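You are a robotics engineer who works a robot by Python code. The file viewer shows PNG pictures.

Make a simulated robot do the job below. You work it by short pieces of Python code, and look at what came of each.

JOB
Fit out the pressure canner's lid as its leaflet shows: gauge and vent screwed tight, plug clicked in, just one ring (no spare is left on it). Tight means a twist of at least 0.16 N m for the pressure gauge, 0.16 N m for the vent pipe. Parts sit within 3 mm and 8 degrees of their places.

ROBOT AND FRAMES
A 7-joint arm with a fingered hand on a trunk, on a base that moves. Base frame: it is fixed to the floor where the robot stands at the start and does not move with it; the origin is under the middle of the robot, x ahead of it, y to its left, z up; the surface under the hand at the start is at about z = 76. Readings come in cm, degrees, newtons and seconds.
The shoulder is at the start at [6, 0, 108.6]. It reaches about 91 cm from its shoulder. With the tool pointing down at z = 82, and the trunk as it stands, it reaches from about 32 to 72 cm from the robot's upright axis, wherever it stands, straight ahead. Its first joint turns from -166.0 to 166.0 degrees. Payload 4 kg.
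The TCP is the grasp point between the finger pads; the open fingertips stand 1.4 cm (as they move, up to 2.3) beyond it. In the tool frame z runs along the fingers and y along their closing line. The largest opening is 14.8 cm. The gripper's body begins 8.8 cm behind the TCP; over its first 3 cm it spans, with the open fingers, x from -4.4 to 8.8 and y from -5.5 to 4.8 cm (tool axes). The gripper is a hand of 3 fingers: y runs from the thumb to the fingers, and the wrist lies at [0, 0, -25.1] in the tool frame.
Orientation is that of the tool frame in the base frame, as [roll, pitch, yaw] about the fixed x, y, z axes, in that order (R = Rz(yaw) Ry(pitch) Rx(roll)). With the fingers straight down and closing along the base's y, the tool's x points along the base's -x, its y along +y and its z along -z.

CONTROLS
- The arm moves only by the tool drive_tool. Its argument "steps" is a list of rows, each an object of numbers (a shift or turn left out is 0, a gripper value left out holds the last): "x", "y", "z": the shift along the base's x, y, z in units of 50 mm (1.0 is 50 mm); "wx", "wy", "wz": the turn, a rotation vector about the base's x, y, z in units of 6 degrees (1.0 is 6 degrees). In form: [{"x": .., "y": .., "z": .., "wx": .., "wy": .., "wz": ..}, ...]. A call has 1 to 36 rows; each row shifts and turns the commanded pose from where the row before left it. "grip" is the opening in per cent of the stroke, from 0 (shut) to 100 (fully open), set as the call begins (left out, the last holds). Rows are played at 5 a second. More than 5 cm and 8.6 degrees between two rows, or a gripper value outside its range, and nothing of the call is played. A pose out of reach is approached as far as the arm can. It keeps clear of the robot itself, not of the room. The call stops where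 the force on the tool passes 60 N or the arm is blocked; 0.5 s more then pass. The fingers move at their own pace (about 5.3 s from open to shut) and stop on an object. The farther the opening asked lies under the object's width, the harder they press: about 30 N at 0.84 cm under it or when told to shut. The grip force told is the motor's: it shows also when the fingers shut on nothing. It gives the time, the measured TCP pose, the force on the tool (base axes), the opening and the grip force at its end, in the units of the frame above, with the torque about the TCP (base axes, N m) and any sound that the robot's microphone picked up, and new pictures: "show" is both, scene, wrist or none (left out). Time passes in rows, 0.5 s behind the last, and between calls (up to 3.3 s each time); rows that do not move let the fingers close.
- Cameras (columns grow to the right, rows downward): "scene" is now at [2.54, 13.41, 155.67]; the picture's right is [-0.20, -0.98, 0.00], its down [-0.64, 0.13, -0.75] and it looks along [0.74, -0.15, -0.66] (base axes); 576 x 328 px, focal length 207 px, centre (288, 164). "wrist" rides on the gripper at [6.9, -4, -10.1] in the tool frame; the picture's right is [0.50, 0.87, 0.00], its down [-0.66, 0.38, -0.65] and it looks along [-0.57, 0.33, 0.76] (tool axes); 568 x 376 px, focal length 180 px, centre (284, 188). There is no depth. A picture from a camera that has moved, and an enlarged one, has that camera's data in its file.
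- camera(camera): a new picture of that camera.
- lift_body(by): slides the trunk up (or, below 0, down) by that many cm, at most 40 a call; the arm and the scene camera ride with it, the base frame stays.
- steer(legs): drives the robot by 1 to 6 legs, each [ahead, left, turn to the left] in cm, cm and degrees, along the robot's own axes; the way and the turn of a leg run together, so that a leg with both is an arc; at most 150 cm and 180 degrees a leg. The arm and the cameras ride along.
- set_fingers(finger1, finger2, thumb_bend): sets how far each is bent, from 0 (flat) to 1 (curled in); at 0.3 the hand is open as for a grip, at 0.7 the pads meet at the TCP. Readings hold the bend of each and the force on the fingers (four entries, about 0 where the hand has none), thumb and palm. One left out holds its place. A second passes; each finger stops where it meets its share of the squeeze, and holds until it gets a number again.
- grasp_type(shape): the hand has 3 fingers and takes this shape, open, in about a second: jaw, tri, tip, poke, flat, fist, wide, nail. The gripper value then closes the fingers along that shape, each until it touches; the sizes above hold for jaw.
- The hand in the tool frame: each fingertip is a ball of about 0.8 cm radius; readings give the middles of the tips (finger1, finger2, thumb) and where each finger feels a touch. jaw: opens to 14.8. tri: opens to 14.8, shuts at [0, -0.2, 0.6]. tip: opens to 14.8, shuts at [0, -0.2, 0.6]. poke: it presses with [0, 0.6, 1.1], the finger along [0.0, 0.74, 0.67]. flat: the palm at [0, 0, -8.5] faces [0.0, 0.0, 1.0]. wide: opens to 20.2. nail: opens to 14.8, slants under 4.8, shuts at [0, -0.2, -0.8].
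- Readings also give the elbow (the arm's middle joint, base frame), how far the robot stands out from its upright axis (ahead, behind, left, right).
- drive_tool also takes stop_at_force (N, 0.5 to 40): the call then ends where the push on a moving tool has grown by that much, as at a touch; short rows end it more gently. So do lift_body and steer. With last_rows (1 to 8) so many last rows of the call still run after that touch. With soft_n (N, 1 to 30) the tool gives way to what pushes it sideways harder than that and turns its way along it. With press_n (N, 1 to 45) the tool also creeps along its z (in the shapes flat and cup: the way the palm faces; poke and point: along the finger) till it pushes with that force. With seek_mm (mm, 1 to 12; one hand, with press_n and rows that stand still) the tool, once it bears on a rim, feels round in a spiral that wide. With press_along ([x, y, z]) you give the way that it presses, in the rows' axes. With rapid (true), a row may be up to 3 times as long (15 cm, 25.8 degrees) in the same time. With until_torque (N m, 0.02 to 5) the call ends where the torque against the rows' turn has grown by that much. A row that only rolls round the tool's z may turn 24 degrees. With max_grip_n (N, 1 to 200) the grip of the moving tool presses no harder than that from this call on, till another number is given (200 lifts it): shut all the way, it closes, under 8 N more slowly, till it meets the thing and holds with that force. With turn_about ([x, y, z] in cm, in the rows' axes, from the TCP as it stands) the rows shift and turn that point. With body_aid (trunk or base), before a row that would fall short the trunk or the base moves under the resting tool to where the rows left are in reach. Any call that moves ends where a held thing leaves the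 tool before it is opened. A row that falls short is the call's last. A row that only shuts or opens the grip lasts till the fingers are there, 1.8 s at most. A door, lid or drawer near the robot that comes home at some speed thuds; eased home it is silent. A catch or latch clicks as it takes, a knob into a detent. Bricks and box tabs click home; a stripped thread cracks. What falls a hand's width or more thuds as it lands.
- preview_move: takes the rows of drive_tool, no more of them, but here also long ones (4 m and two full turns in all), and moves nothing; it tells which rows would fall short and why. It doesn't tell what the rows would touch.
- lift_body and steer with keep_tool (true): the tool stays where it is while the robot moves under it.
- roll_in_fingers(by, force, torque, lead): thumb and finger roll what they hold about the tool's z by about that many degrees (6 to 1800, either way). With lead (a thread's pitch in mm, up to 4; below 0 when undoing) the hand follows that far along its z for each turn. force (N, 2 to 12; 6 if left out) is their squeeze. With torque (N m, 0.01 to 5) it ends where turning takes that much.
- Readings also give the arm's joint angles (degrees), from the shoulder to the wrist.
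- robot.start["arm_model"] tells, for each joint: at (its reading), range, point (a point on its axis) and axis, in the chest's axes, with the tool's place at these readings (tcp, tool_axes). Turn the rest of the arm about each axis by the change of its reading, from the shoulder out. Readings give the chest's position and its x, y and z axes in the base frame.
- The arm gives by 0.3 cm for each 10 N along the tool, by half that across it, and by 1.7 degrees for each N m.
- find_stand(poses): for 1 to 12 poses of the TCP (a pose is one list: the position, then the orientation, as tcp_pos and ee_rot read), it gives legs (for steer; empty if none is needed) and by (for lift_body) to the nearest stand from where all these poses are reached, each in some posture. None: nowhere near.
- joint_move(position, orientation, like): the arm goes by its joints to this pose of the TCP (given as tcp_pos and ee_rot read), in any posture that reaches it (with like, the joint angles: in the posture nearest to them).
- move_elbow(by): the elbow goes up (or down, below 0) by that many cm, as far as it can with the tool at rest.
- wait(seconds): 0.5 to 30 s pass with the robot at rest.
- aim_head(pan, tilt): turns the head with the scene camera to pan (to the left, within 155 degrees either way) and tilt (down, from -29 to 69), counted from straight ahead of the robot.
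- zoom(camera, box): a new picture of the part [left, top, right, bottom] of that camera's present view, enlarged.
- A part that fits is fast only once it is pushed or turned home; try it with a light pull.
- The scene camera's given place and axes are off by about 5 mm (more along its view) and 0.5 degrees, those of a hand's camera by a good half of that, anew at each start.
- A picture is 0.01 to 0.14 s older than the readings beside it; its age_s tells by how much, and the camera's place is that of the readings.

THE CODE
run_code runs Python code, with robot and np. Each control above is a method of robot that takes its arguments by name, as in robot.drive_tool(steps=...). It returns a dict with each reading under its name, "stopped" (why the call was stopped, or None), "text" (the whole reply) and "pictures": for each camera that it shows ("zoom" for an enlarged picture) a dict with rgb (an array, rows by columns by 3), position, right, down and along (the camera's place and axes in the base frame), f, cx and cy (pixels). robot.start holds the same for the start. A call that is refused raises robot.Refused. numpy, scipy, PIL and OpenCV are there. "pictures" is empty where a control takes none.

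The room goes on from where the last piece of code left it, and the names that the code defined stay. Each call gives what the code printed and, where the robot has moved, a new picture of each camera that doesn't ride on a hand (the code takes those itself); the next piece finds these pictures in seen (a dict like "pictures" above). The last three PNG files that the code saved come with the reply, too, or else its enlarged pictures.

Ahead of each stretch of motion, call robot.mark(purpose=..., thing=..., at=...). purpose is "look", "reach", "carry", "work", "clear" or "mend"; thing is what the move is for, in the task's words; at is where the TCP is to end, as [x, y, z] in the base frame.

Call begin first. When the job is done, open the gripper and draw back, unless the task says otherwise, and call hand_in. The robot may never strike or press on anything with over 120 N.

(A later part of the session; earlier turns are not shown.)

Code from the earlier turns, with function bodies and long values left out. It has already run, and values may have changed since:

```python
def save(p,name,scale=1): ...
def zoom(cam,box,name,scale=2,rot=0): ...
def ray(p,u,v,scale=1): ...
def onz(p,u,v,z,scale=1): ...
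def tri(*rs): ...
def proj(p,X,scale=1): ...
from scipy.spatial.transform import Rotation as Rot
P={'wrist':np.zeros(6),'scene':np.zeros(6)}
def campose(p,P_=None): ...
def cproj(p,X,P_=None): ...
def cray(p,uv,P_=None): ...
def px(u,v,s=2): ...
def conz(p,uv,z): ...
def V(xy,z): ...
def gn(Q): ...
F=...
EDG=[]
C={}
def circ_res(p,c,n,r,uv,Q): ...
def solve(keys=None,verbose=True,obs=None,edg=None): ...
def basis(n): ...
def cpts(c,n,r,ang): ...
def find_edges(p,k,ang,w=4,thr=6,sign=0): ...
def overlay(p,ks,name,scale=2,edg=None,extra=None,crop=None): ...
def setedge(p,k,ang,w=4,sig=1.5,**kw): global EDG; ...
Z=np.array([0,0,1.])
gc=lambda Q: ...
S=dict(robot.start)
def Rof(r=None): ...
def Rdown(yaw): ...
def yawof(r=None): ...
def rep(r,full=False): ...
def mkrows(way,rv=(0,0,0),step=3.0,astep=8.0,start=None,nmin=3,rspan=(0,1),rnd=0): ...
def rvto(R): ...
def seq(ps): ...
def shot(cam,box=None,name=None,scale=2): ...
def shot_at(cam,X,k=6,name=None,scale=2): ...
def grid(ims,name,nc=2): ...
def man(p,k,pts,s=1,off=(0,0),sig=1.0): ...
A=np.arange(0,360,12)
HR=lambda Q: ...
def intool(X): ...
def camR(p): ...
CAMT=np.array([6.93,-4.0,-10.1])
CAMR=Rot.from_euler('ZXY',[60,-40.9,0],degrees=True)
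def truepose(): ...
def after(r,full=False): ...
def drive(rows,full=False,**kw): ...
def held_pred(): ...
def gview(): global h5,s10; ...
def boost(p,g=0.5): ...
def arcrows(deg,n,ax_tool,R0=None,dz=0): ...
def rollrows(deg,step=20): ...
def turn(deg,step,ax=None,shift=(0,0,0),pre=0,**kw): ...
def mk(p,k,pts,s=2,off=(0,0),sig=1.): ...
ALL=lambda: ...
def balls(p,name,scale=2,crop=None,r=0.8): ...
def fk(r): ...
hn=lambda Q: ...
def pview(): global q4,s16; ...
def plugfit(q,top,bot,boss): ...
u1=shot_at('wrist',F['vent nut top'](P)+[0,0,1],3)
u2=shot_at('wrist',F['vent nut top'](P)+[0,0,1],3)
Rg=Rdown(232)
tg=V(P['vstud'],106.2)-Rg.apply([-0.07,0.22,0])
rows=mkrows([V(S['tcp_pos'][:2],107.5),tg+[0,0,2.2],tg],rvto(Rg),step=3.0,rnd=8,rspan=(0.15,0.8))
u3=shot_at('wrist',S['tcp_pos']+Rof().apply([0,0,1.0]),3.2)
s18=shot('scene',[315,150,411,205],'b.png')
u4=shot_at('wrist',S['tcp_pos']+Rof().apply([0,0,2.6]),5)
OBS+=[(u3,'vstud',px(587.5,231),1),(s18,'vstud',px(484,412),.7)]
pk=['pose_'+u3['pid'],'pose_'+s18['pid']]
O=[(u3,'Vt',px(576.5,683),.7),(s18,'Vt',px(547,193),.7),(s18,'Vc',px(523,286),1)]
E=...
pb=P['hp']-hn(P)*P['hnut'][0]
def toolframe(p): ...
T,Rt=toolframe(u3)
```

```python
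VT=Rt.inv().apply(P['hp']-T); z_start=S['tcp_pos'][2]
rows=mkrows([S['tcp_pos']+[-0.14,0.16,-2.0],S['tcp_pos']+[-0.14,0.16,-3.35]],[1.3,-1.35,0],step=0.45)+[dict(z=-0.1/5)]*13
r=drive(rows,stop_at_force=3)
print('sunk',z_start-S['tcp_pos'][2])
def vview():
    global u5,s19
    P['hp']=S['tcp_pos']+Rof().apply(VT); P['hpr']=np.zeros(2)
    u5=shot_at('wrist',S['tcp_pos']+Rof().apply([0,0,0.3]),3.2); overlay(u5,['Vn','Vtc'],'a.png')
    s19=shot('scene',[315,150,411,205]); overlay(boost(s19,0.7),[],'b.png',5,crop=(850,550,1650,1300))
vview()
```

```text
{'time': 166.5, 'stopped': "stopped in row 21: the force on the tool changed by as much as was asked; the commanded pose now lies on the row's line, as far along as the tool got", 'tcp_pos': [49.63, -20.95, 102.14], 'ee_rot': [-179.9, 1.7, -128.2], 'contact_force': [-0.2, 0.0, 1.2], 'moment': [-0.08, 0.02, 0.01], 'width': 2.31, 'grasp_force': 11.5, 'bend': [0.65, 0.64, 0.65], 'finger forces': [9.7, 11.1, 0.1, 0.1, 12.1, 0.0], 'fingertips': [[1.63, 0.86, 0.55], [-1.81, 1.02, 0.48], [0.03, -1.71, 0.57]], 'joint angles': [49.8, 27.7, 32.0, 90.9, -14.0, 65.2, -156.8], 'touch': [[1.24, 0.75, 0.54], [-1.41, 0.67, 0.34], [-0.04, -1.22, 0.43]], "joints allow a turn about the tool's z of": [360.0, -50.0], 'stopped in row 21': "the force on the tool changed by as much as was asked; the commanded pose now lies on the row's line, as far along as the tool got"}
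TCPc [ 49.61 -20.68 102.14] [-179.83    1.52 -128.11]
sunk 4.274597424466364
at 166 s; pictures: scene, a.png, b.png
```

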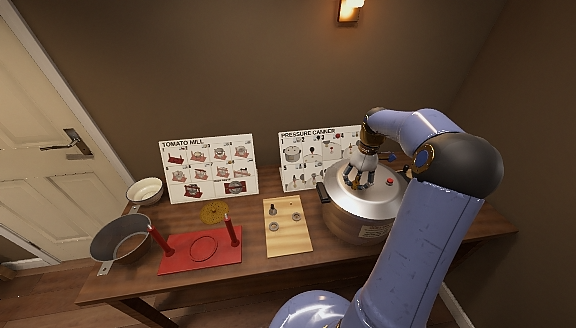

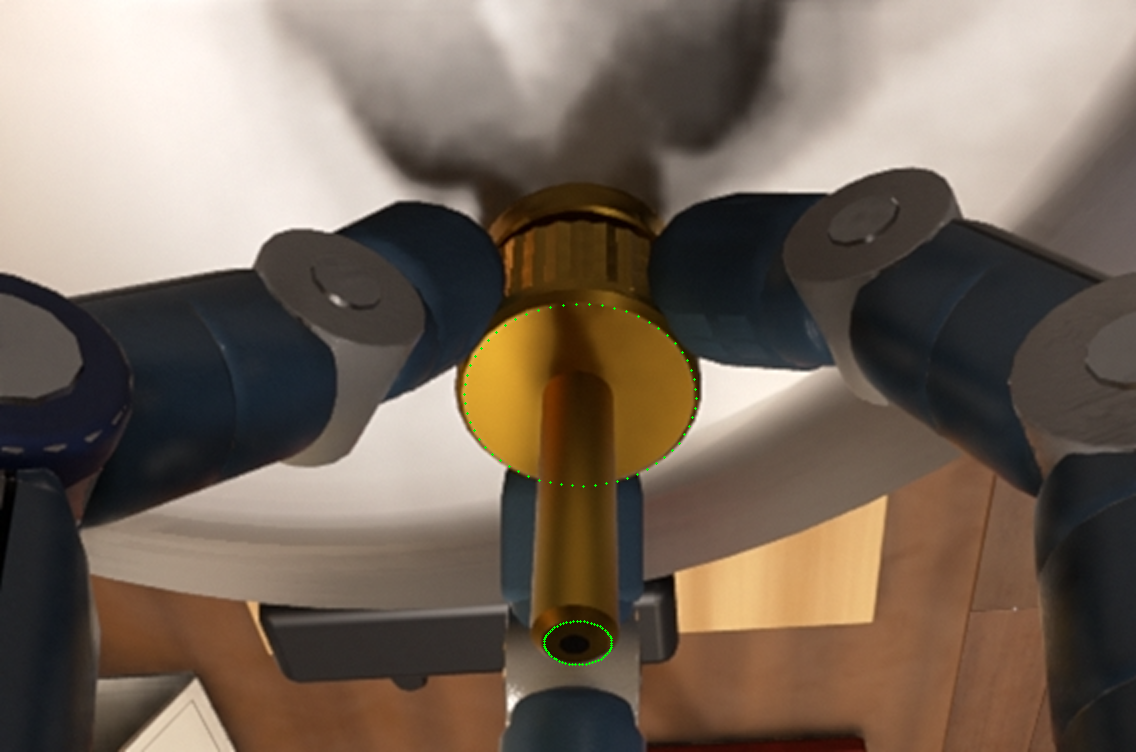

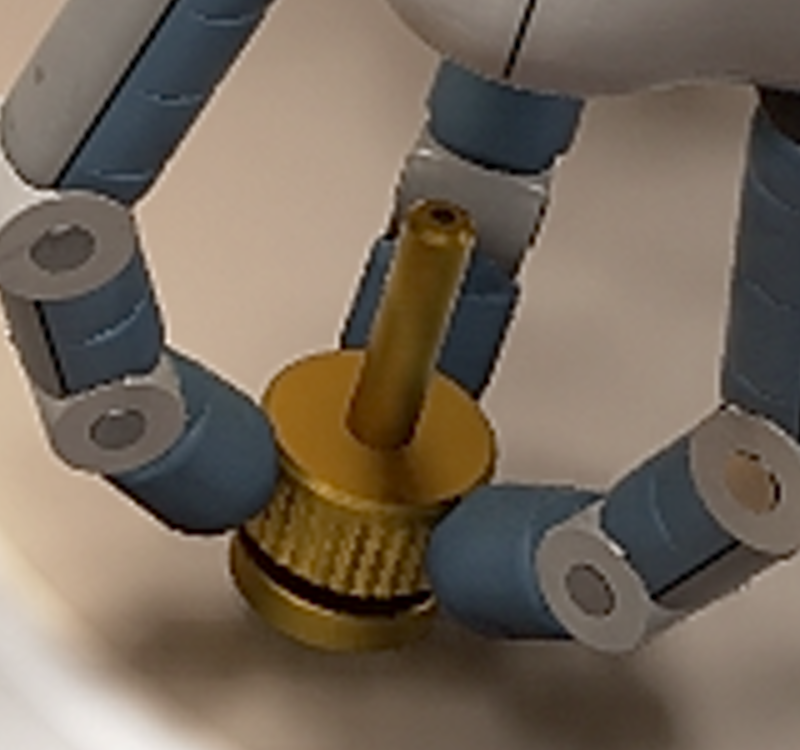

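```python
robot.mark(purpose='work',thing='vent pipe',at=[49.5,-20.7,101.6])
AX=np.array([-0.03,0.10,0.4]); sV0=s19
try: r=turn(-365,11,press_n=3,until_torque=0.15)
except robot.Refused as e:
    print(e); r=turn(-183,8.4,press_n=3,until_torque=0.15)
    if not r['stopped']: r=turn(-182,8.4,press_n=3,until_torque=0.15)
vview()
```

```text
{'time': 173.7, 'stopped': None, 'tcp_pos': [49.53, -20.76, 101.89], 'ee_rot': [-179.8, 2.0, -133.5], 'contact_force': [-0.9, 0.2, 2.7], 'moment': [-0.02, 0.06, 0.03], 'width': 2.45, 'grasp_force': 14.2, 'bend': [0.65, 0.64, 0.64], 'finger forces': [11.4, 13.1, 0.1, 0.0, 13.7, 0.0], 'fingertips': [[1.63, 0.86, 0.55], [-1.81, 1.02, 0.48], [-0.03, -1.75, 0.46]], 'joint angles': [-10.8, 34.2, -53.9, 91.5, 31.2, 69.4, 173.9], 'touch': [[1.2, 0.62, 0.51], [-1.37, 0.73, 0.53], [-0.09, -1.27, 0.55]], "joints allow a turn about the tool's z of": [20.0, -360.0]}
TCPc [ 49.66 -20.66 101.94] [-179.68    2.   -133.48]
at 174 s; pictures: scene, a.png, b.png
```

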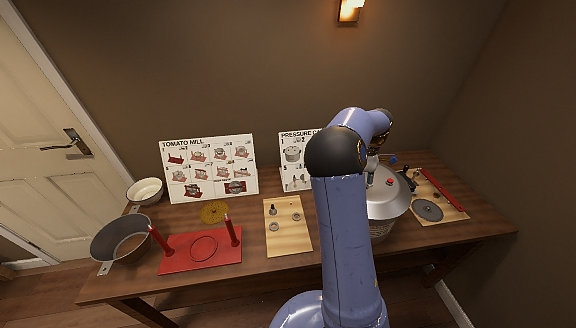

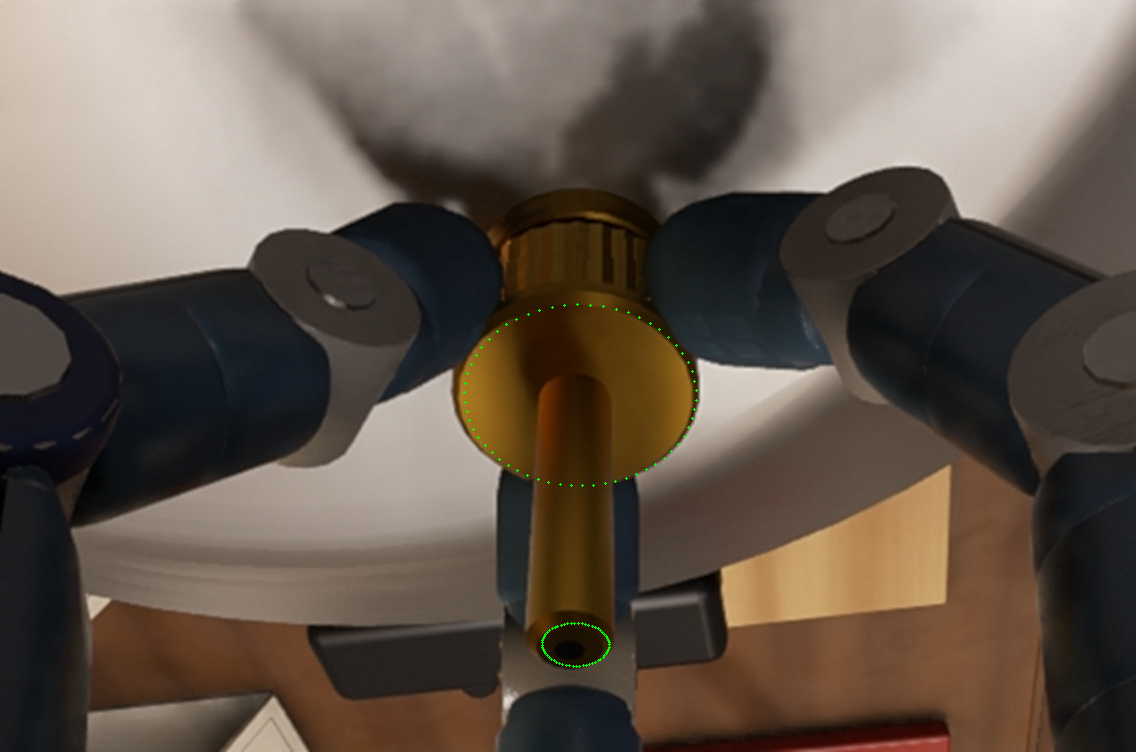

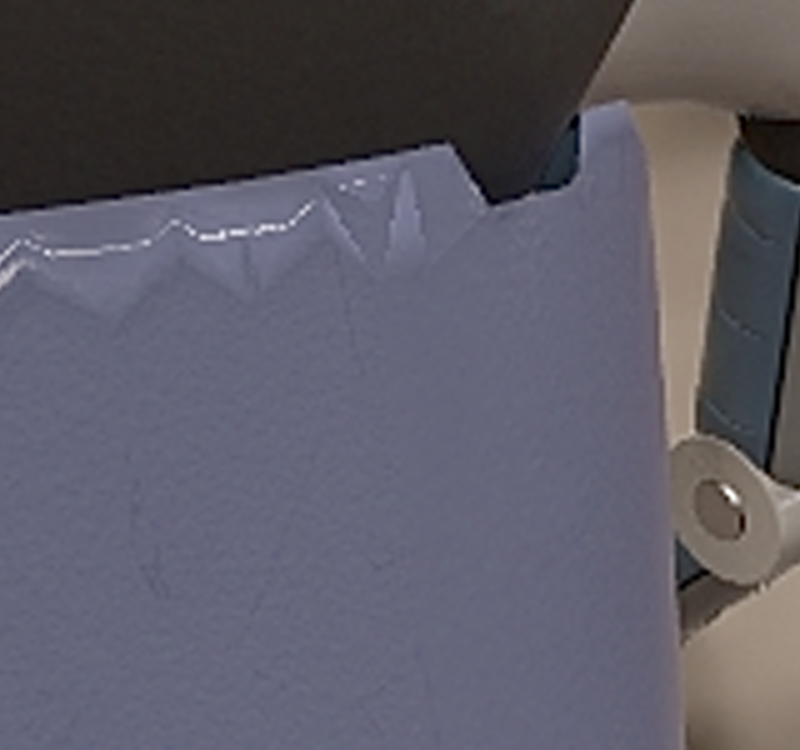

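```python
rv=rvto(Rdown(yawof())); d=Rof().apply([-0.03,0.08,0])
drive([{},{}]+[dict(wx=rv[0]/12,wy=rv[1]/12,x=d[0]/10,y=d[1]/10,z=0.06/5)]*2,grip=26)
drive(rollrows(375))
vview()
```

```text
{'time': 175.6, 'stopped': None, 'tcp_pos': [49.73, -20.64, 101.8], 'ee_rot': [179.9, 0.3, -133.3], 'contact_force': [0.6, 0.6, -0.2], 'moment': [0.0, 0.0, -0.02], 'width': 3.92, 'grasp_force': 0.1, 'bend': [0.6, 0.6, 0.59], 'finger forces': [0.0, 0.0, 0.1, 0.0, 0.1, 0.1], 'fingertips': [[2.27, 1.28, 0.52], [-2.39, 1.31, 0.59], [0.02, -2.74, 0.61]], 'joint angles': [-14.4, 37.4, -59.4, 90.6, 33.6, 71.8, 172.3], "joints allow a turn about the tool's z of": [20.0, -360.0]}
TCPc [ 49.7  -20.72 101.79] [ 179.85    0.12 -133.21]
{'time': 180.2, 'stopped': None, 'tcp_pos': [49.51, -20.78, 101.86], 'ee_rot': [180.0, -0.2, -118.1], 'contact_force': [-0.1, 0.2, -0.4], 'moment': [0.02, -0.01, 0.0], 'width': 3.92, 'grasp_force': 0.1, 'bend': [0.6, 0.6, 0.59], 'finger forces': [0.0, 0.0, 0.0, 0.0, 0.0, 0.1], 'fingertips': [[2.32, 1.49, 0.45], [-2.39, 1.31, 0.59], [0.02, -2.74, 0.61]], 'joint angles': [39.1, 26.0, 18.4, 90.6, -9.0, 65.0, -170.4], "joints allow a turn about the tool's z of": [360.0, -40.0]}
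TCPc [ 49.6  -20.66 101.94] [-179.96   -0.26 -118.1 ]
at 180 s; pictures: scene, a.png, b.png
```

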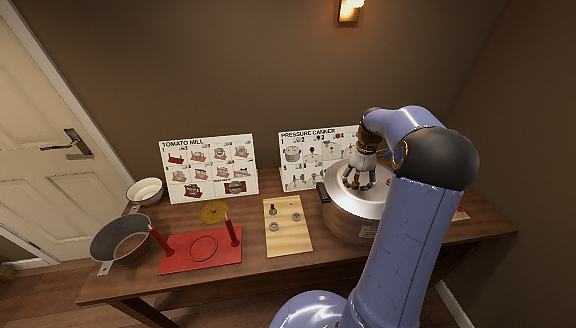

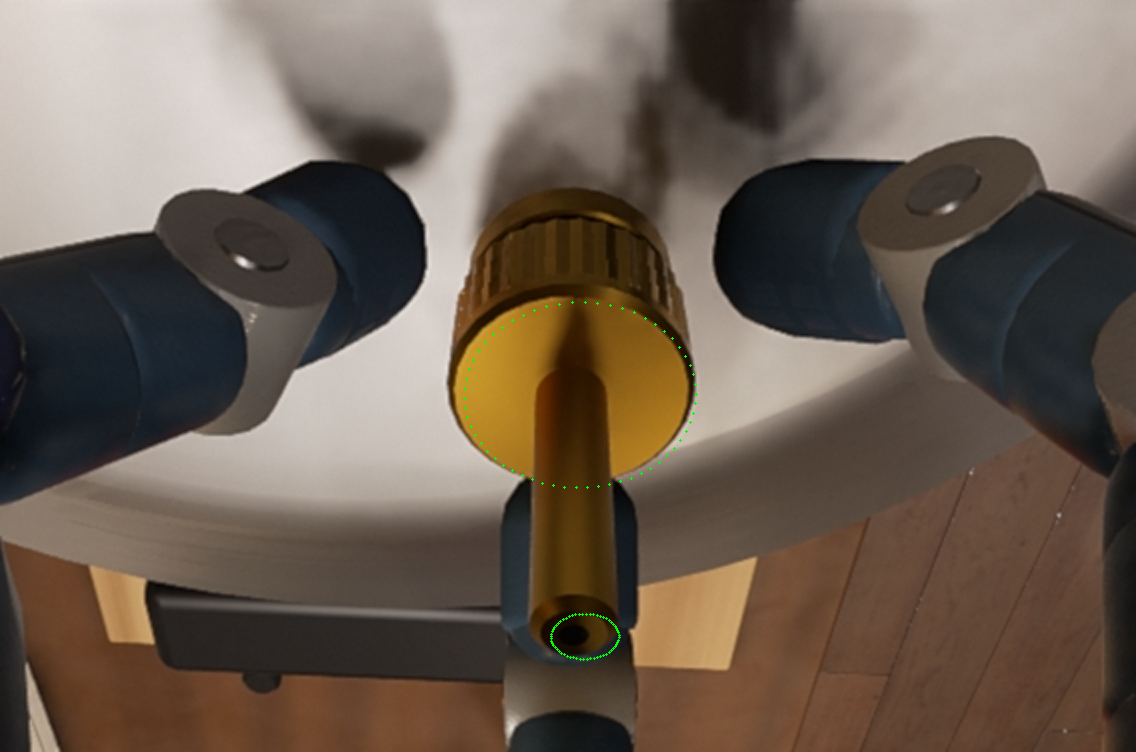

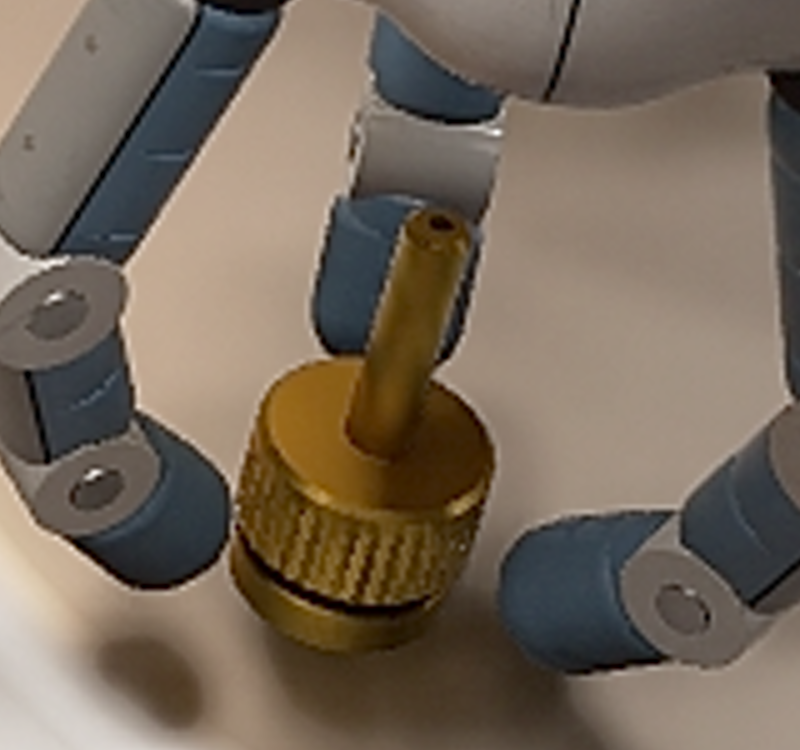

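```python
for k in range(2):
    drive([{}]*3,grip=0,max_grip_n=14)
    r=drive(rollrows(-378,14),press_n=2,until_torque=0.14)
    if r['stopped'] or np.hypot(*S['contact_force'][:2])>8: break
    drive([{}],grip=26)
    drive(rollrows(378))
vview()
```

```text
{'time': 181.7, 'stopped': None, 'tcp_pos': [49.54, -20.75, 101.82], 'ee_rot': [179.9, -0.1, -118.2], 'contact_force': [0.5, 1.0, -0.1], 'moment': [-0.02, 0.04, 0.02], 'width': 2.1, 'grasp_force': 9.6, 'bend': [0.64, 0.64, 0.64], 'finger forces': [8.4, 9.5, 0.0, 0.0, 8.9, 0.0], 'fingertips': [[1.7, 1.03, 0.64], [-1.73, 1.02, 0.57], [0.07, -1.81, 0.65]], 'joint angles': [39.0, 26.0, 18.4, 90.6, -9.0, 64.9, -170.2], 'mean force': [0.34, 0.22, 0.27], 'touch': [[1.21, 0.6, 0.61], [-1.24, 0.75, 0.65], [0.15, -1.34, 0.67]], "joints allow a turn about the tool's z of": [360.0, -40.0]}
TCPc [ 49.56 -20.61 101.95] [-179.92   -0.18 -118.32]
{'time': 188.0, 'stopped': None, 'tcp_pos': [49.52, -20.79, 101.67], 'ee_rot': [179.9, -0.1, -136.4], 'contact_force': [2.3, 0.6, 0.6], 'moment': [0.04, 0.0, 0.04], 'width': 2.15, 'grasp_force': 13.5, 'bend': [0.64, 0.64, 0.64], 'finger forces': [11.8, 13.1, 0.1, 0.0, 12.3, 0.1], 'fingertips': [[1.69, 0.87, 0.57], [-1.59, 1.0, 0.6], [0.07, -1.81, 0.65]], 'joint angles': [-16.1, 39.4, -62.8, 90.7, 36.2, 72.7, 173.8], 'touch': [[1.2, 0.72, 0.54], [-1.2, 0.81, 0.63], [0.11, -1.34, 0.57]], "joints allow a turn about the tool's z of": [20.0, -360.0]}
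TCPc [ 49.6  -20.63 101.69] [ 179.81   -0.12 -136.4 ]
{'time': 189.2, 'stopped': None, 'tcp_pos': [49.47, -20.78, 101.62], 'ee_rot': [179.8, -0.2, -136.3], 'contact_force': [0.2, 0.2, -0.2], 'moment': [0.02, 0.03, -0.01], 'width': 3.91, 'grasp_force': 0.0, 'bend': [0.6, 0.59, 0.59], 'finger forces': [0.0, 0.0, 0.0, 0.0, 0.0, 0.0], 'fingertips': [[2.31, 1.34, 0.54], [-2.34, 1.45, 0.54], [-0.03, -2.74, 0.65]], 'joint angles': [-16.8, 40.4, -64.3, 90.7, 37.4, 73.3, 172.7], 'mean force': [0.45, 0.06, 1.0], "joints allow a turn about the tool's z of": [20.0, -360.0]}
TCPc [ 49.64 -20.63 101.67] [ 179.89   -0.24 -136.25]
{'time': 193.8, 'stopped': None, 'tcp_pos': [49.63, -20.8, 101.54], 'ee_rot': [179.9, -0.1, -118.2], 'contact_force': [0.7, -0.4, -0.3], 'moment': [-0.01, 0.0, 0.0], 'width': 3.9, 'grasp_force': 0.0, 'bend': [0.6, 0.59, 0.59], 'finger forces': [0.0, 0.0, 0.0, 0.0, 0.1, 0.0], 'fingertips': [[2.31, 1.34, 0.54], [-2.34, 1.45, 0.54], [-0.03, -2.74, 0.65]], 'joint angles': [35.9, 25.9, 14.2, 90.6, -6.9, 64.5, -171.9], "joints allow a turn about the tool's z of": [360.0, 0.0]}
TCPc [ 49.59 -20.75 101.69] [ 179.95   -0.15 -118.2 ]
{'time': 195.4, 'stopped': None, 'tcp_pos': [49.61, -20.71, 101.5], 'ee_rot': [179.9, -0.2, -118.4], 'contact_force': [-0.4, 1.2, -0.3], 'moment': [0.04, 0.03, 0.04], 'width': 2.36, 'grasp_force': 10.4, 'bend': [0.64, 0.64, 0.64], 'finger forces': [7.6, 9.8, 0.0, 0.0, 7.6, 0.0], 'fingertips': [[1.66, 1.0, 0.38], [-1.67, 1.02, 0.58], [0.07, -1.84, 0.48]], 'joint angles': [35.9, 25.9, 14.1, 90.7, -6.8, 64.4, -171.7], 'mean force': [-0.38, 0.91, 0.24], 'touch': [[1.19, 0.64, 0.49], [-1.3, 0.69, 0.64], [-0.08, -1.21, 0.53]], "joints allow a turn about the tool's z of": [360.0, 0.0]}
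TCPc [ 49.67 -20.58 101.58] [ 179.85   -0.14 -118.47]
{'time': 201.7, 'stopped': None, 'tcp_pos': [49.6, -20.71, 101.35], 'ee_rot': [179.9, 0.3, -136.2], 'contact_force': [0.8, -0.3, 0.3], 'moment': [0.04, -0.04, 0.01], 'width': 2.43, 'grasp_force': 9.5, 'bend': [0.65, 0.64, 0.63], 'finger forces': [9.8, 12.4, 0.0, 0.0, 11.4, 0.0], 'fingertips': [[1.58, 0.81, 0.51], [-1.67, 1.02, 0.58], [0.07, -1.84, 0.48]], 'joint angles': [-15.6, 38.9, -61.7, 91.3, 35.9, 71.8, 173.7], 'touch': [[1.08, 0.68, 0.51], [-1.29, 0.61, 0.58], [-0.04, -1.37, 0.52]], "joints allow a turn about the tool's z of": [20.0, -360.0]}
TCPc [ 49.55 -20.68 101.34] [ 179.97    0.15 -136.16]
{'time': 203.2, 'stopped': None, 'tcp_pos': [49.61, -20.7, 101.3], 'ee_rot': [179.8, 0.2, -136.1], 'contact_force': [-0.6, -0.4, 0.0], 'moment': [-0.03, -0.01, 0.0], 'width': 3.74, 'grasp_force': 0.0, 'bend': [0.6, 0.59, 0.6], 'finger forces': [0.0, 0.0, 0.0, 0.0, 0.0, 0.1], 'fingertips': [[2.25, 1.29, 0.58], [-2.39, 1.44, 0.65], [-0.01, -2.67, 0.55]], 'joint angles': [-16.8, 40.4, -64.2, 91.3, 37.9, 72.7, 172.2], 'mean force': [0.11, 0.21, 0.71], "joints allow a turn about the tool's z of": [20.0, -360.0]}
TCPc [ 49.64 -20.62 101.4 ] [ 179.87    0.09 -136.09]
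{'time': 207.8, 'stopped': None, 'tcp_pos': [49.57, -20.74, 101.25], 'ee_rot': [-180.0, 0.1, -118.2], 'contact_force': [0.3, -0.1, -0.4], 'moment': [0.01, -0.04, -0.01], 'width': 3.72, 'grasp_force': 0.0, 'bend': [0.6, 0.59, 0.6], 'finger forces': [0.0, 0.0, 0.1, 0.0, 0.1, 0.0], 'fingertips': [[2.39, 1.34, 0.63], [-2.39, 1.44, 0.65], [-0.01, -2.67, 0.55]], 'joint angles': [36.0, 26.0, 14.1, 91.0, -6.8, 64.0, -172.0], "joints allow a turn about the tool's z of": [360.0, 0.0]}
TCPc [ 49.75 -20.58 101.21] [ 179.94    0.01 -118.2 ]
at 208 s; pictures: scene, a.png, b.png
```

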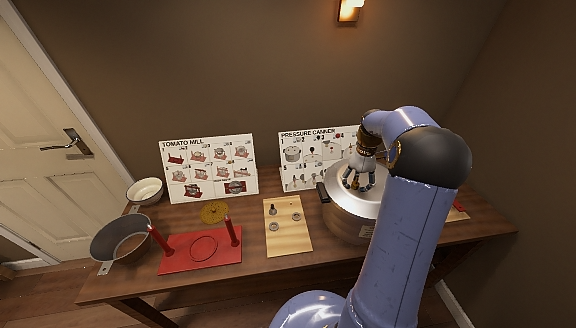

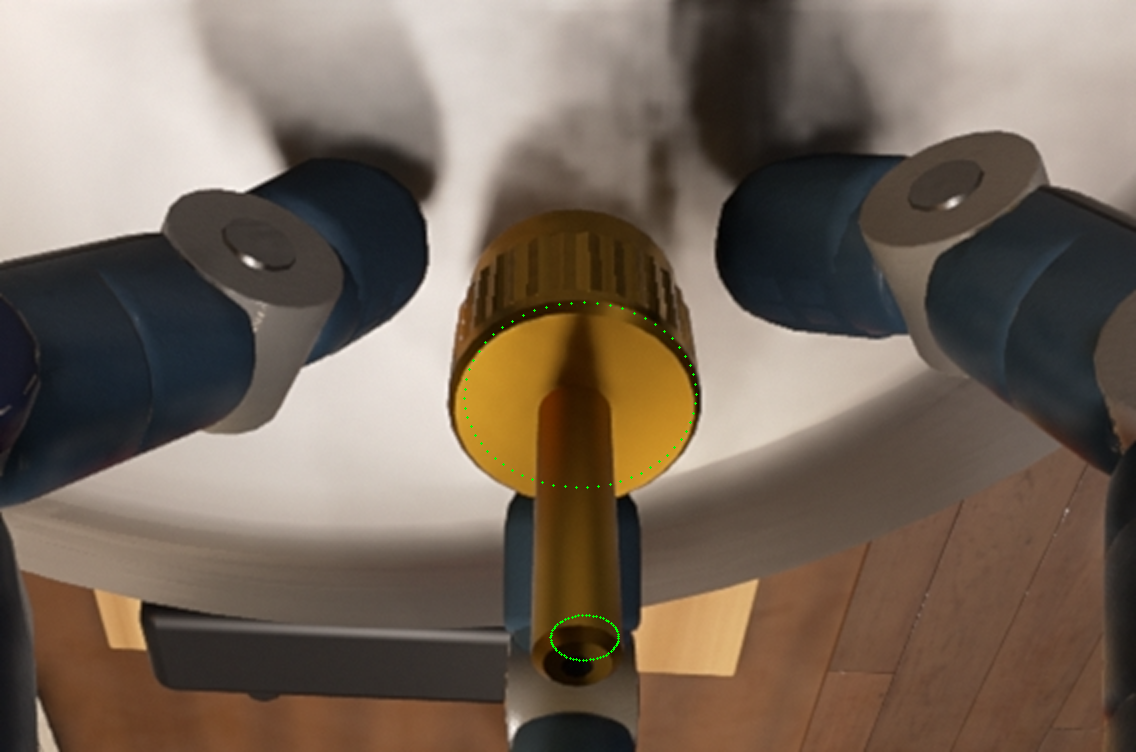

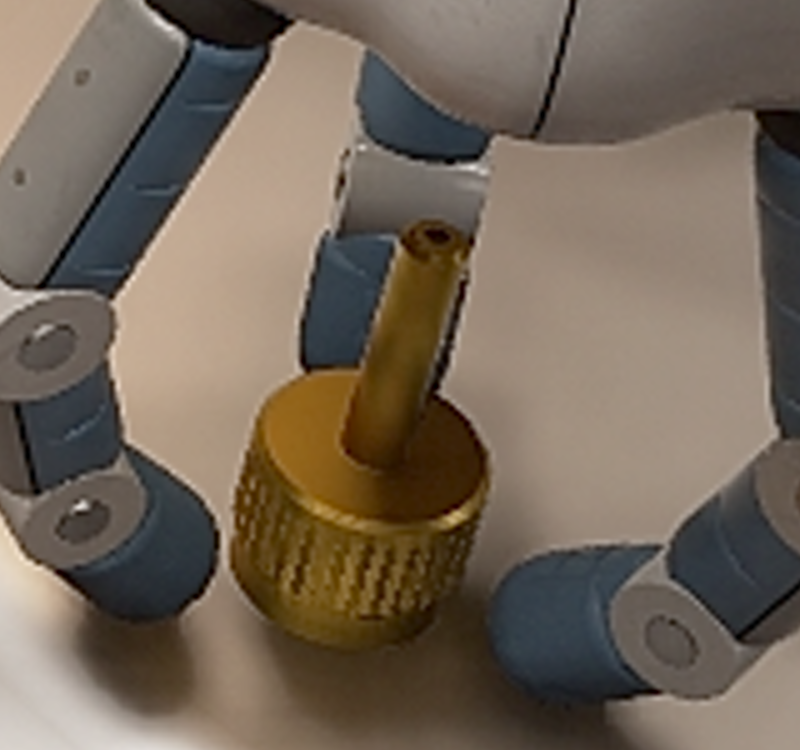

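```python
drive([dict(z=0.3/5),dict(z=0.15/5)])
drive([{}]*4,grip=0,max_grip_n=22)
rows=[dict(wz=-a/6,z=-0.15*a/360/5) for a in [6,10]+[13]*17+[10,8]+[6]*15]
print(sum(r['wz'] for r in rows)*6)
r=drive(rows,until_torque=0.15,full=True)
vview()
```

```text
{'time': 208.4, 'stopped': None, 'tcp_pos': [49.51, -20.76, 101.75], 'ee_rot': [179.8, 0.1, -118.4], 'contact_force': [0.4, -0.4, -0.3], 'moment': [-0.01, 0.01, 0.01], 'width': 3.72, 'grasp_force': 0.0, 'bend': [0.6, 0.59, 0.6], 'finger forces': [0.0, 0.0, 0.0, 0.0, 0.1, 0.0], 'fingertips': [[2.39, 1.34, 0.63], [-2.39, 1.44, 0.65], [-0.01, -2.67, 0.55]], 'joint angles': [36.0, 25.6, 14.1, 90.8, -6.6, 64.5, -172.0], "joints allow a turn about the tool's z of": [360.0, 0.0]}
TCPc [ 49.47 -20.74 101.64] [ 179.87    0.01 -118.37]
{'time': 210.7, 'stopped': None, 'tcp_pos': [49.63, -20.78, 101.62], 'ee_rot': [179.8, 0.1, -118.4], 'contact_force': [2.3, -0.8, -0.3], 'moment': [0.0, 0.0, 0.01], 'width': 2.08, 'grasp_force': 15.6, 'bend': [0.64, 0.64, 0.65], 'finger forces': [13.9, 14.4, 0.0, 0.0, 15.9, 0.0], 'fingertips': [[1.65, 0.88, 0.63], [-1.63, 1.08, 0.58], [-0.02, -1.79, 0.58]], 'joint angles': [36.0, 25.6, 14.1, 90.7, -6.6, 64.6, -172.0], 'mean force': [0.73, 0.14, 0.09], 'touch': [[1.22, 0.72, 0.6], [-1.24, 0.66, 0.59], [0.03, -1.31, 0.63]], "joints allow a turn about the tool's z of": [360.0, 0.0]}
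TCPc [ 49.57 -20.57 101.63] [ 179.94   -0.02 -118.34]
-345.0
time: 218.6
tcp_pos: [49.46, -20.84, 101.51]
ee_rot: [-179.6, 0.2, -86.4]
contact_force: [1.5, -2.0, 0.0]
moment: [0.09, -0.07, 0.19]
width: 2.07
grasp_force: 21.9
shape: jaw
bend: [0.66, 0.65, 0.65]
finger forces: [18.8, 25.0, 0.0, 0.1, 23.0, 0.1]
fingertips: [[1.57, 0.53, 0.5], [-1.33, 1.21, 0.67], [-0.02, -1.79, 0.58]]
touch: [[1.15, 0.44, 0.48], [-1.11, 0.83, 0.43], [-0.1, -1.3, 0.65]]
joint angles: [-10.3, 33.9, -51.6, 91.3, 28.4, 68.5, 129.2]
elbow: [26.88, 0.78, 135.51]
joints allow a turn about the tool's z of: [70.0, -330.0]
trunk travel left (down, up): [-52.2, 6.8]
robot x, y, heading: [0.14, 0.15, -0.1]
stands out: [56.0, 28.5, 32.3, 30.0]
chest position: [0.06, -0.06, 108.77]
chest axes: [[1.0, -0.0001, -0.0004], [0.0001, 1.0, 0.0001], [0.0004, -0.0001, 1.0]]
head pan, tilt: [-11.3, 41.0]
stopped in row 34: the torque grew by the amount asked; the commanded pose is now the measured one
TCPc [ 49.51 -20.7  101.61] [-179.8     0.17  -86.39]
at 219 s; pictures: scene, a.png, b.png
```

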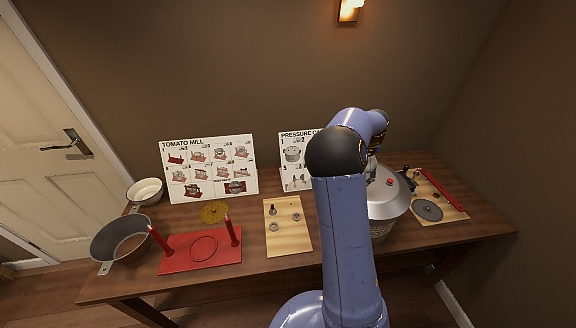

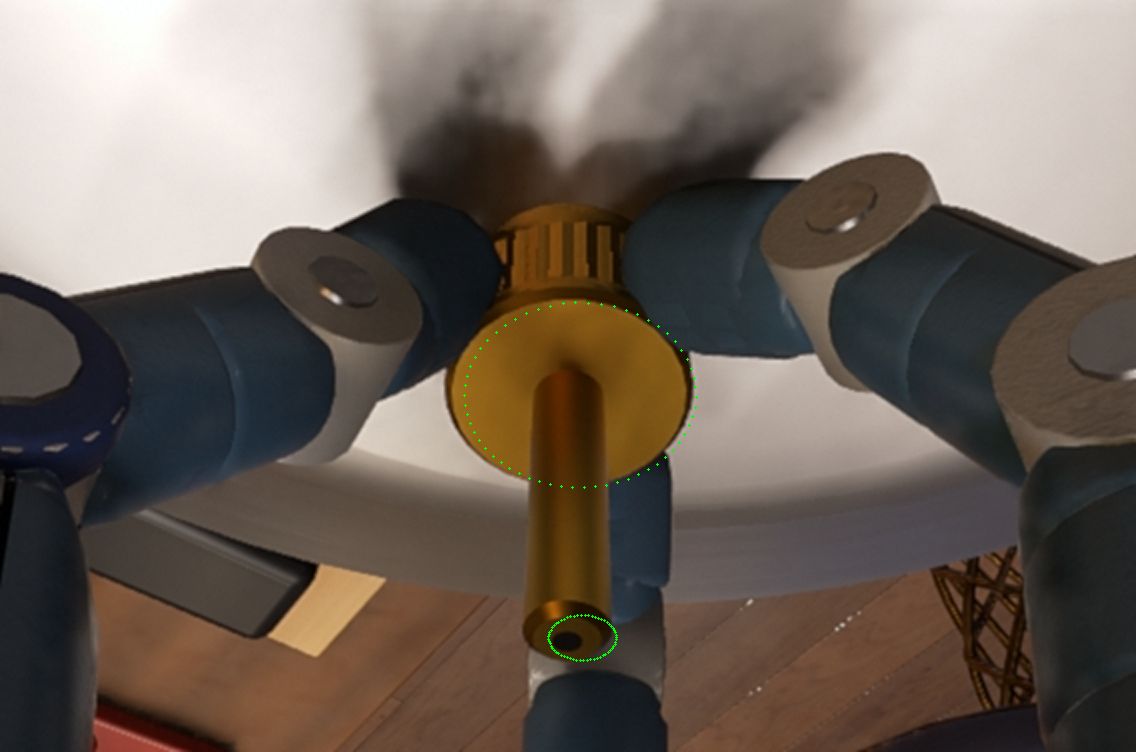

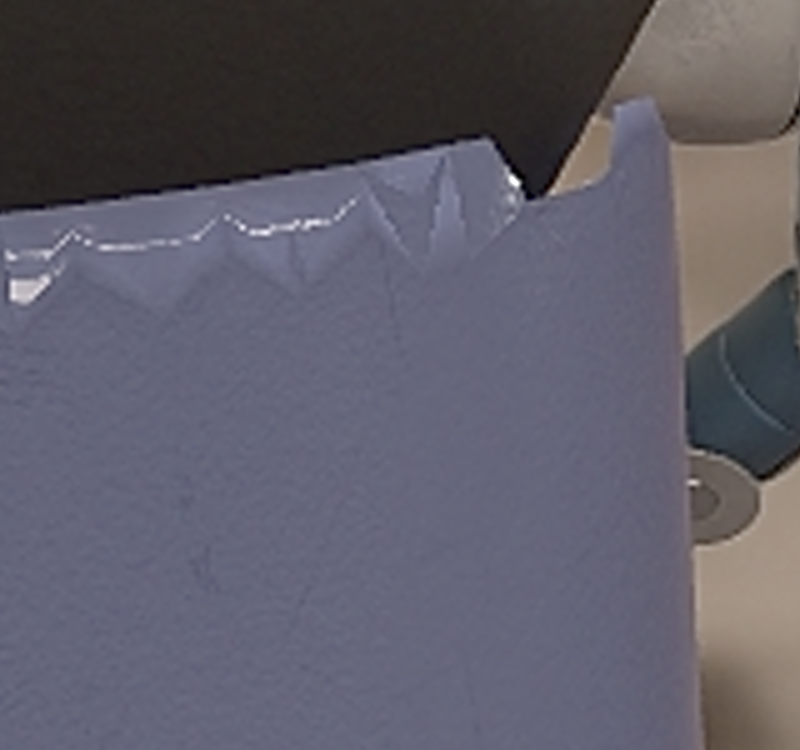

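```python
r=drive([dict(wz=-2/6)]*10,until_torque=0.15,full=True)
vview()
```

```text
time: 220.9
tcp_pos: [49.44, -20.84, 101.52]
ee_rot: [-179.6, 0.0, -97.5]
contact_force: [-1.1, -2.0, -0.1]
moment: [0.01, -0.01, 0.37]
width: 2.05
grasp_force: 22.0
shape: jaw
bend: [0.66, 0.64, 0.65]
finger forces: [17.0, 27.1, 0.1, 0.0, 23.3, 0.1]
fingertips: [[1.4, 0.93, 0.51], [-1.59, 1.06, 0.6], [-0.02, -1.79, 0.58]]
touch: [[1.0, 0.81, 0.37], [-1.2, 0.78, 0.61], [-0.03, -1.28, 0.6]]
joint angles: [-11.8, 34.8, -54.0, 91.6, 29.9, 68.8, 139.1]
elbow: [27.17, 1.38, 135.35]
joints allow a turn about the tool's z of: [50.0, -340.0]
trunk travel left (down, up): [-52.2, 6.8]
robot x, y, heading: [0.14, 0.15, -0.1]
stands out: [55.8, 28.5, 32.3, 30.7]
chest position: [0.02, -0.06, 108.76]
chest axes: [[1.0, 0.0001, 0.0], [-0.0001, 1.0, 0.0001], [0.0, -0.0001, 1.0]]
head pan, tilt: [-11.3, 41.0]
stopped in row 7: the torque grew by the amount asked; the commanded pose is now the measured one
TCPc [ 49.5  -20.74 101.56] [-179.59   -0.15  -97.32]
at 221 s; pictures: scene, a.png, b.png
```

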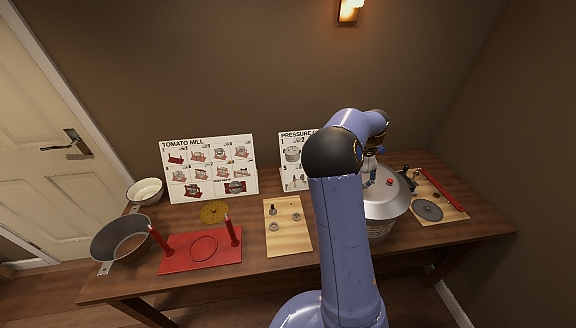

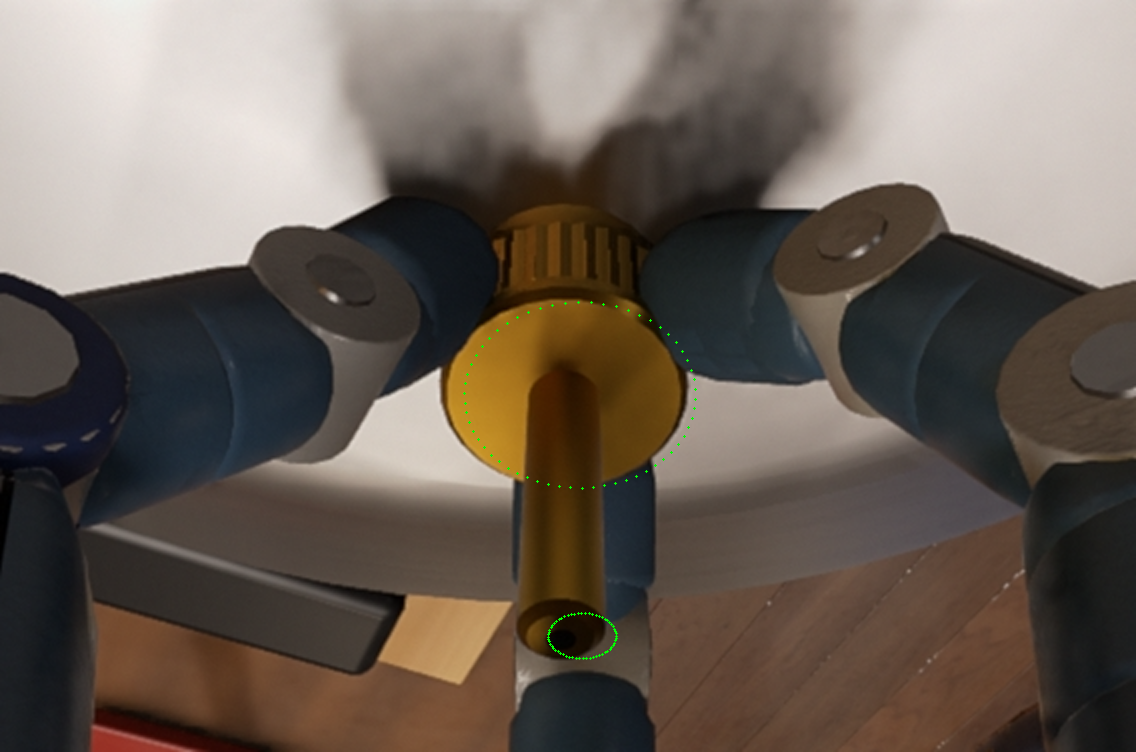

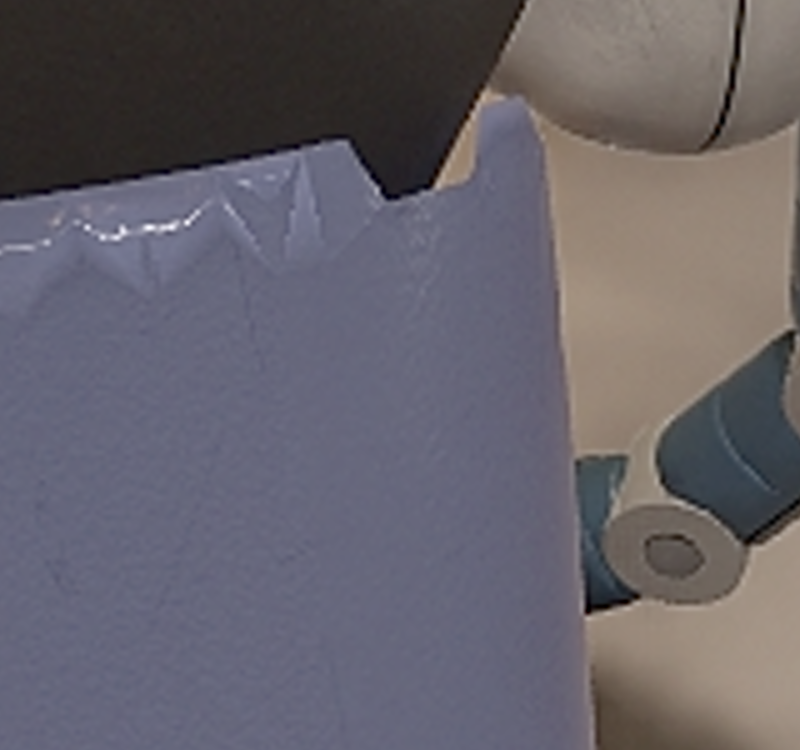

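```python
robot.mark(purpose='clear',thing='vent pipe',at=[49.5,-20.7,109])
drive([{}],grip=30)
u6=shot_at('wrist',S['tcp_pos']+Rof().apply([0,0,-0.5]),4)
robot.mark(purpose='reach',thing='regulator weight',at=[61.2,9.3,79.7])
tg=V(P['reg'],84.6)
rows=mkrows([V(S['tcp_pos'][:2],110.5),V(P['reg']+[-0.8,-0.3],105),tg],[0,0,120]+rvto(Rdown(yawof()))*0,step=3.2,rnd=5,rspan=(0.2,0.95))
t=robot.preview_move(steps=rows)['text']; print(len(rows),t)
print((S['tcp_pos']+np.cumsum([[r['x']*5,r['y']*5,r['z']*5] for r in rows],0)).round(1).tolist()[:12])
if t.startswith('every'):
    drive(rows)
    r0=shot_at('wrist',F['reg flange'](P)+[0,0,2],4); overlay(boost(r0,0.7),['flange','knob'],'a.png')
    s20=shot('scene',[235,180,331,235],'b.png')
```

```text
{'time': 222.2, 'stopped': None, 'tcp_pos': [49.46, -20.82, 101.51], 'ee_rot': [-179.6, -0.1, -98.0], 'contact_force': [-0.3, 0.0, 0.2], 'moment': [-0.02, -0.01, 0.04], 'width': 4.25, 'grasp_force': 0.0, 'bend': [0.58, 0.58, 0.59], 'finger forces': [0.0, 0.0, 0.0, 0.1, 0.1, 0.0], 'fingertips': [[2.65, 1.55, 0.63], [-2.63, 1.42, 0.57], [-0.07, -3.05, 0.62]], 'joint angles': [-12.0, 34.9, -54.2, 91.5, 29.9, 68.8, 139.7], 'mean force': [-0.38, -0.54, 0.22], "joints allow a turn about the tool's z of": [50.0, -340.0]}
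TCPc [ 49.58 -20.78 101.52] [-179.59   -0.15  -97.97]
25 every row is in reach
fingertips at the last pose, as now bent (base frame): [[64.2, 8.9, 83.9], [59.3, 6.9, 83.9], [60.1, 12.1, 83.9]]
[[49.6, -20.8, 101.8], [49.6, -20.8, 102.5], [49.6, -20.8, 103.7], [49.6, -20.8, 105.5], [49.7, -20.6, 107.7], [50.3, -18.9, 109.6], [51.3, -16.0, 109.6], [52.3, -13.2, 109.1], [53.4, -10.3, 108.6], [54.4, -7.4, 108.0], [55.5, -4.6, 107.5], [56.5, -1.7, 107.0]]
{'time': 227.6, 'stopped': None, 'tcp_pos': [61.1, 9.2, 84.56], 'ee_rot': [-179.5, 0.1, 21.9], 'contact_force': [0.3, 0.5, 0.5], 'moment': [0.01, -0.02, 0.0], 'width': 4.29, 'grasp_force': 0.1, 'bend': [0.58, 0.58, 0.59], 'finger forces': [0.0, 0.0, 0.0, 0.0, 0.0, 0.0], 'fingertips': [[2.65, 1.55, 0.63], [-2.63, 1.42, 0.57], [-0.07, -3.05, 0.62]], 'joint angles': [-21.5, 52.8, -20.1, 77.5, 20.5, 53.4, 64.6], "joints allow a turn about the tool's z of": [130.0, -280.0]}
TCPc [61.19  9.34 84.56] [-179.51   -0.     21.91]
at 228 s; pictures: scene, a.png, b.png
```

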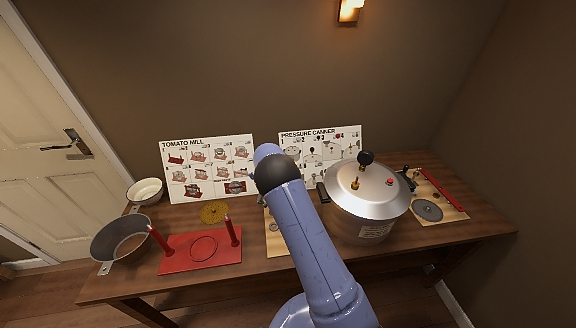

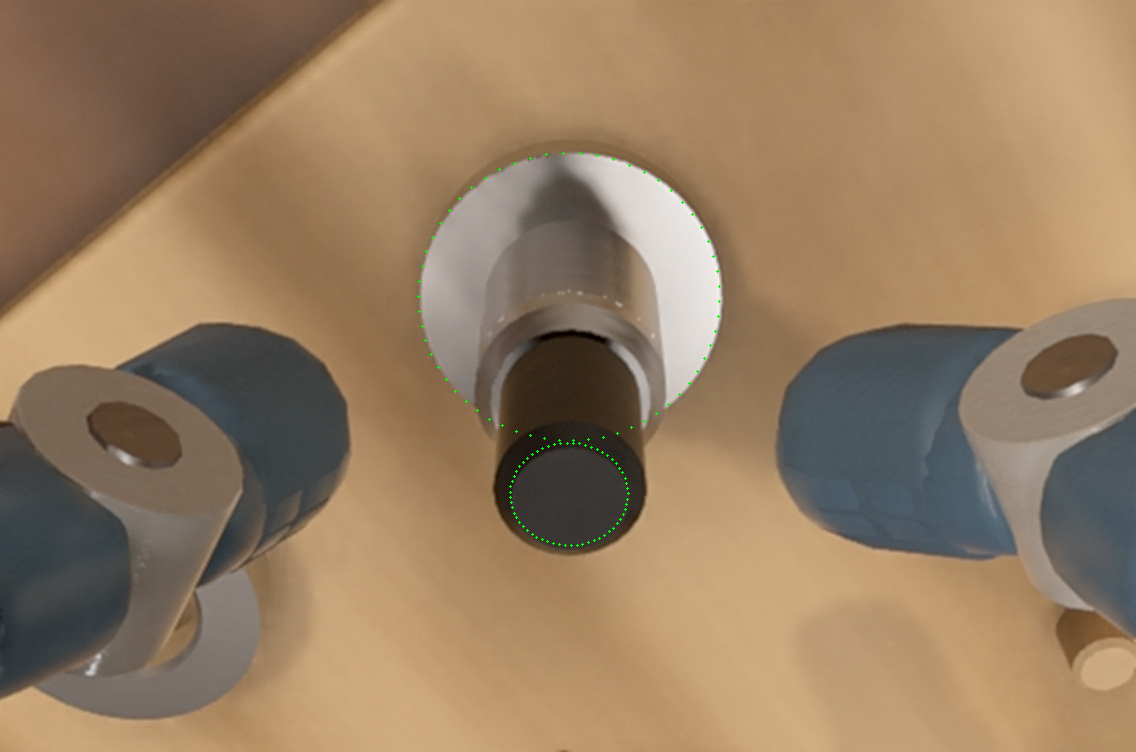

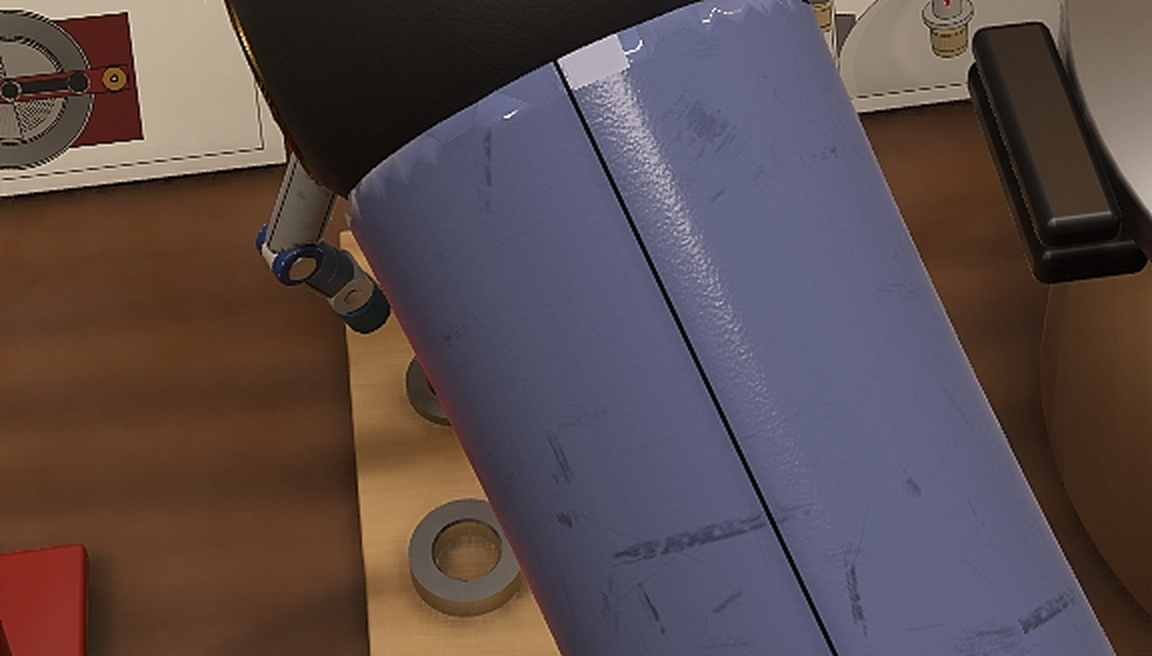

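```python
s21=shot('scene',[325,145,421,200],'c.png')
P['hrb']=np.array([2.7]); P['rrb']=np.array([1.08]); C['rbody']=lambda Q:(V(Q['reg'],Q['zb']+Q['hrb']),Z,Q['rrb'][0])
solve(['hrb','rrb'],obs=[],edg=[mk(r0,'rbody',[(475,390),(666,390),(570,302),(505,325),(637,325)])])
setedge(r0,'flange',np.arange(-80,190,8),3); setedge(r0,'knob',A,3,thr=3)
tg=V(P['reg'],79.4)
drive(mkrows([tg+[0,0,3],tg],rvto(Rdown(24)),step=1.1))
drive([{}]*5,grip=0,max_grip_n=12)
r1=shot_at('wrist',F['reg flange'](P)+[0,0,2],3); overlay(boost(r1,0.7),['flange','knob'],'a.png')
```

```text
cost 1.0
hrb [2.84] +- [0.07]
rrb [1.11] +- [0.02]
{'time': 229.3, 'stopped': None, 'tcp_pos': [61.26, 9.2, 79.42], 'ee_rot': [179.4, 0.0, 23.9], 'contact_force': [0.8, -0.1, 0.6], 'moment': [0.0, -0.01, -0.01], 'width': 4.29, 'grasp_force': 0.1, 'bend': [0.58, 0.58, 0.59], 'finger forces': [0.1, 0.0, 0.1, 0.0, 0.0, 0.0], 'fingertips': [[2.65, 1.55, 0.63], [-2.63, 1.42, 0.57], [-0.07, -3.05, 0.62]], 'joint angles': [-20.9, 57.9, -18.6, 77.7, 20.9, 47.6, 62.4], "joints allow a turn about the tool's z of": [130.0, -280.0]}
TCPc [61.16  9.14 79.42] [179.71  -0.08  24.  ]
{'time': 231.7, 'stopped': None, 'tcp_pos': [61.26, 9.2, 79.41], 'ee_rot': [179.4, 0.0, 23.9], 'contact_force': [0.6, -0.3, -0.7], 'moment': [0.01, 0.03, -0.02], 'width': 1.78, 'grasp_force': 12.2, 'bend': [0.66, 0.66, 0.66], 'finger forces': [10.3, 10.0, 0.0, 0.0, 10.1, 0.0], 'fingertips': [[1.5, 0.8, 0.47], [-1.35, 0.76, 0.6], [0.01, -1.47, 0.54]], 'joint angles': [-20.9, 57.9, -18.5, 77.8, 20.9, 47.5, 62.4], 'mean force': [-0.21, 0.01, 0.11], 'touch': [[1.05, 0.59, 0.41], [-0.92, 0.67, 0.46], [0.07, -0.86, 0.47]], "joints allow a turn about the tool's z of": [130.0, -280.0]}
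TCPc [61.16  9.13 79.41] [179.7   -0.11  23.99]
at 232 s; pictures: scene, c.png, a.png
```

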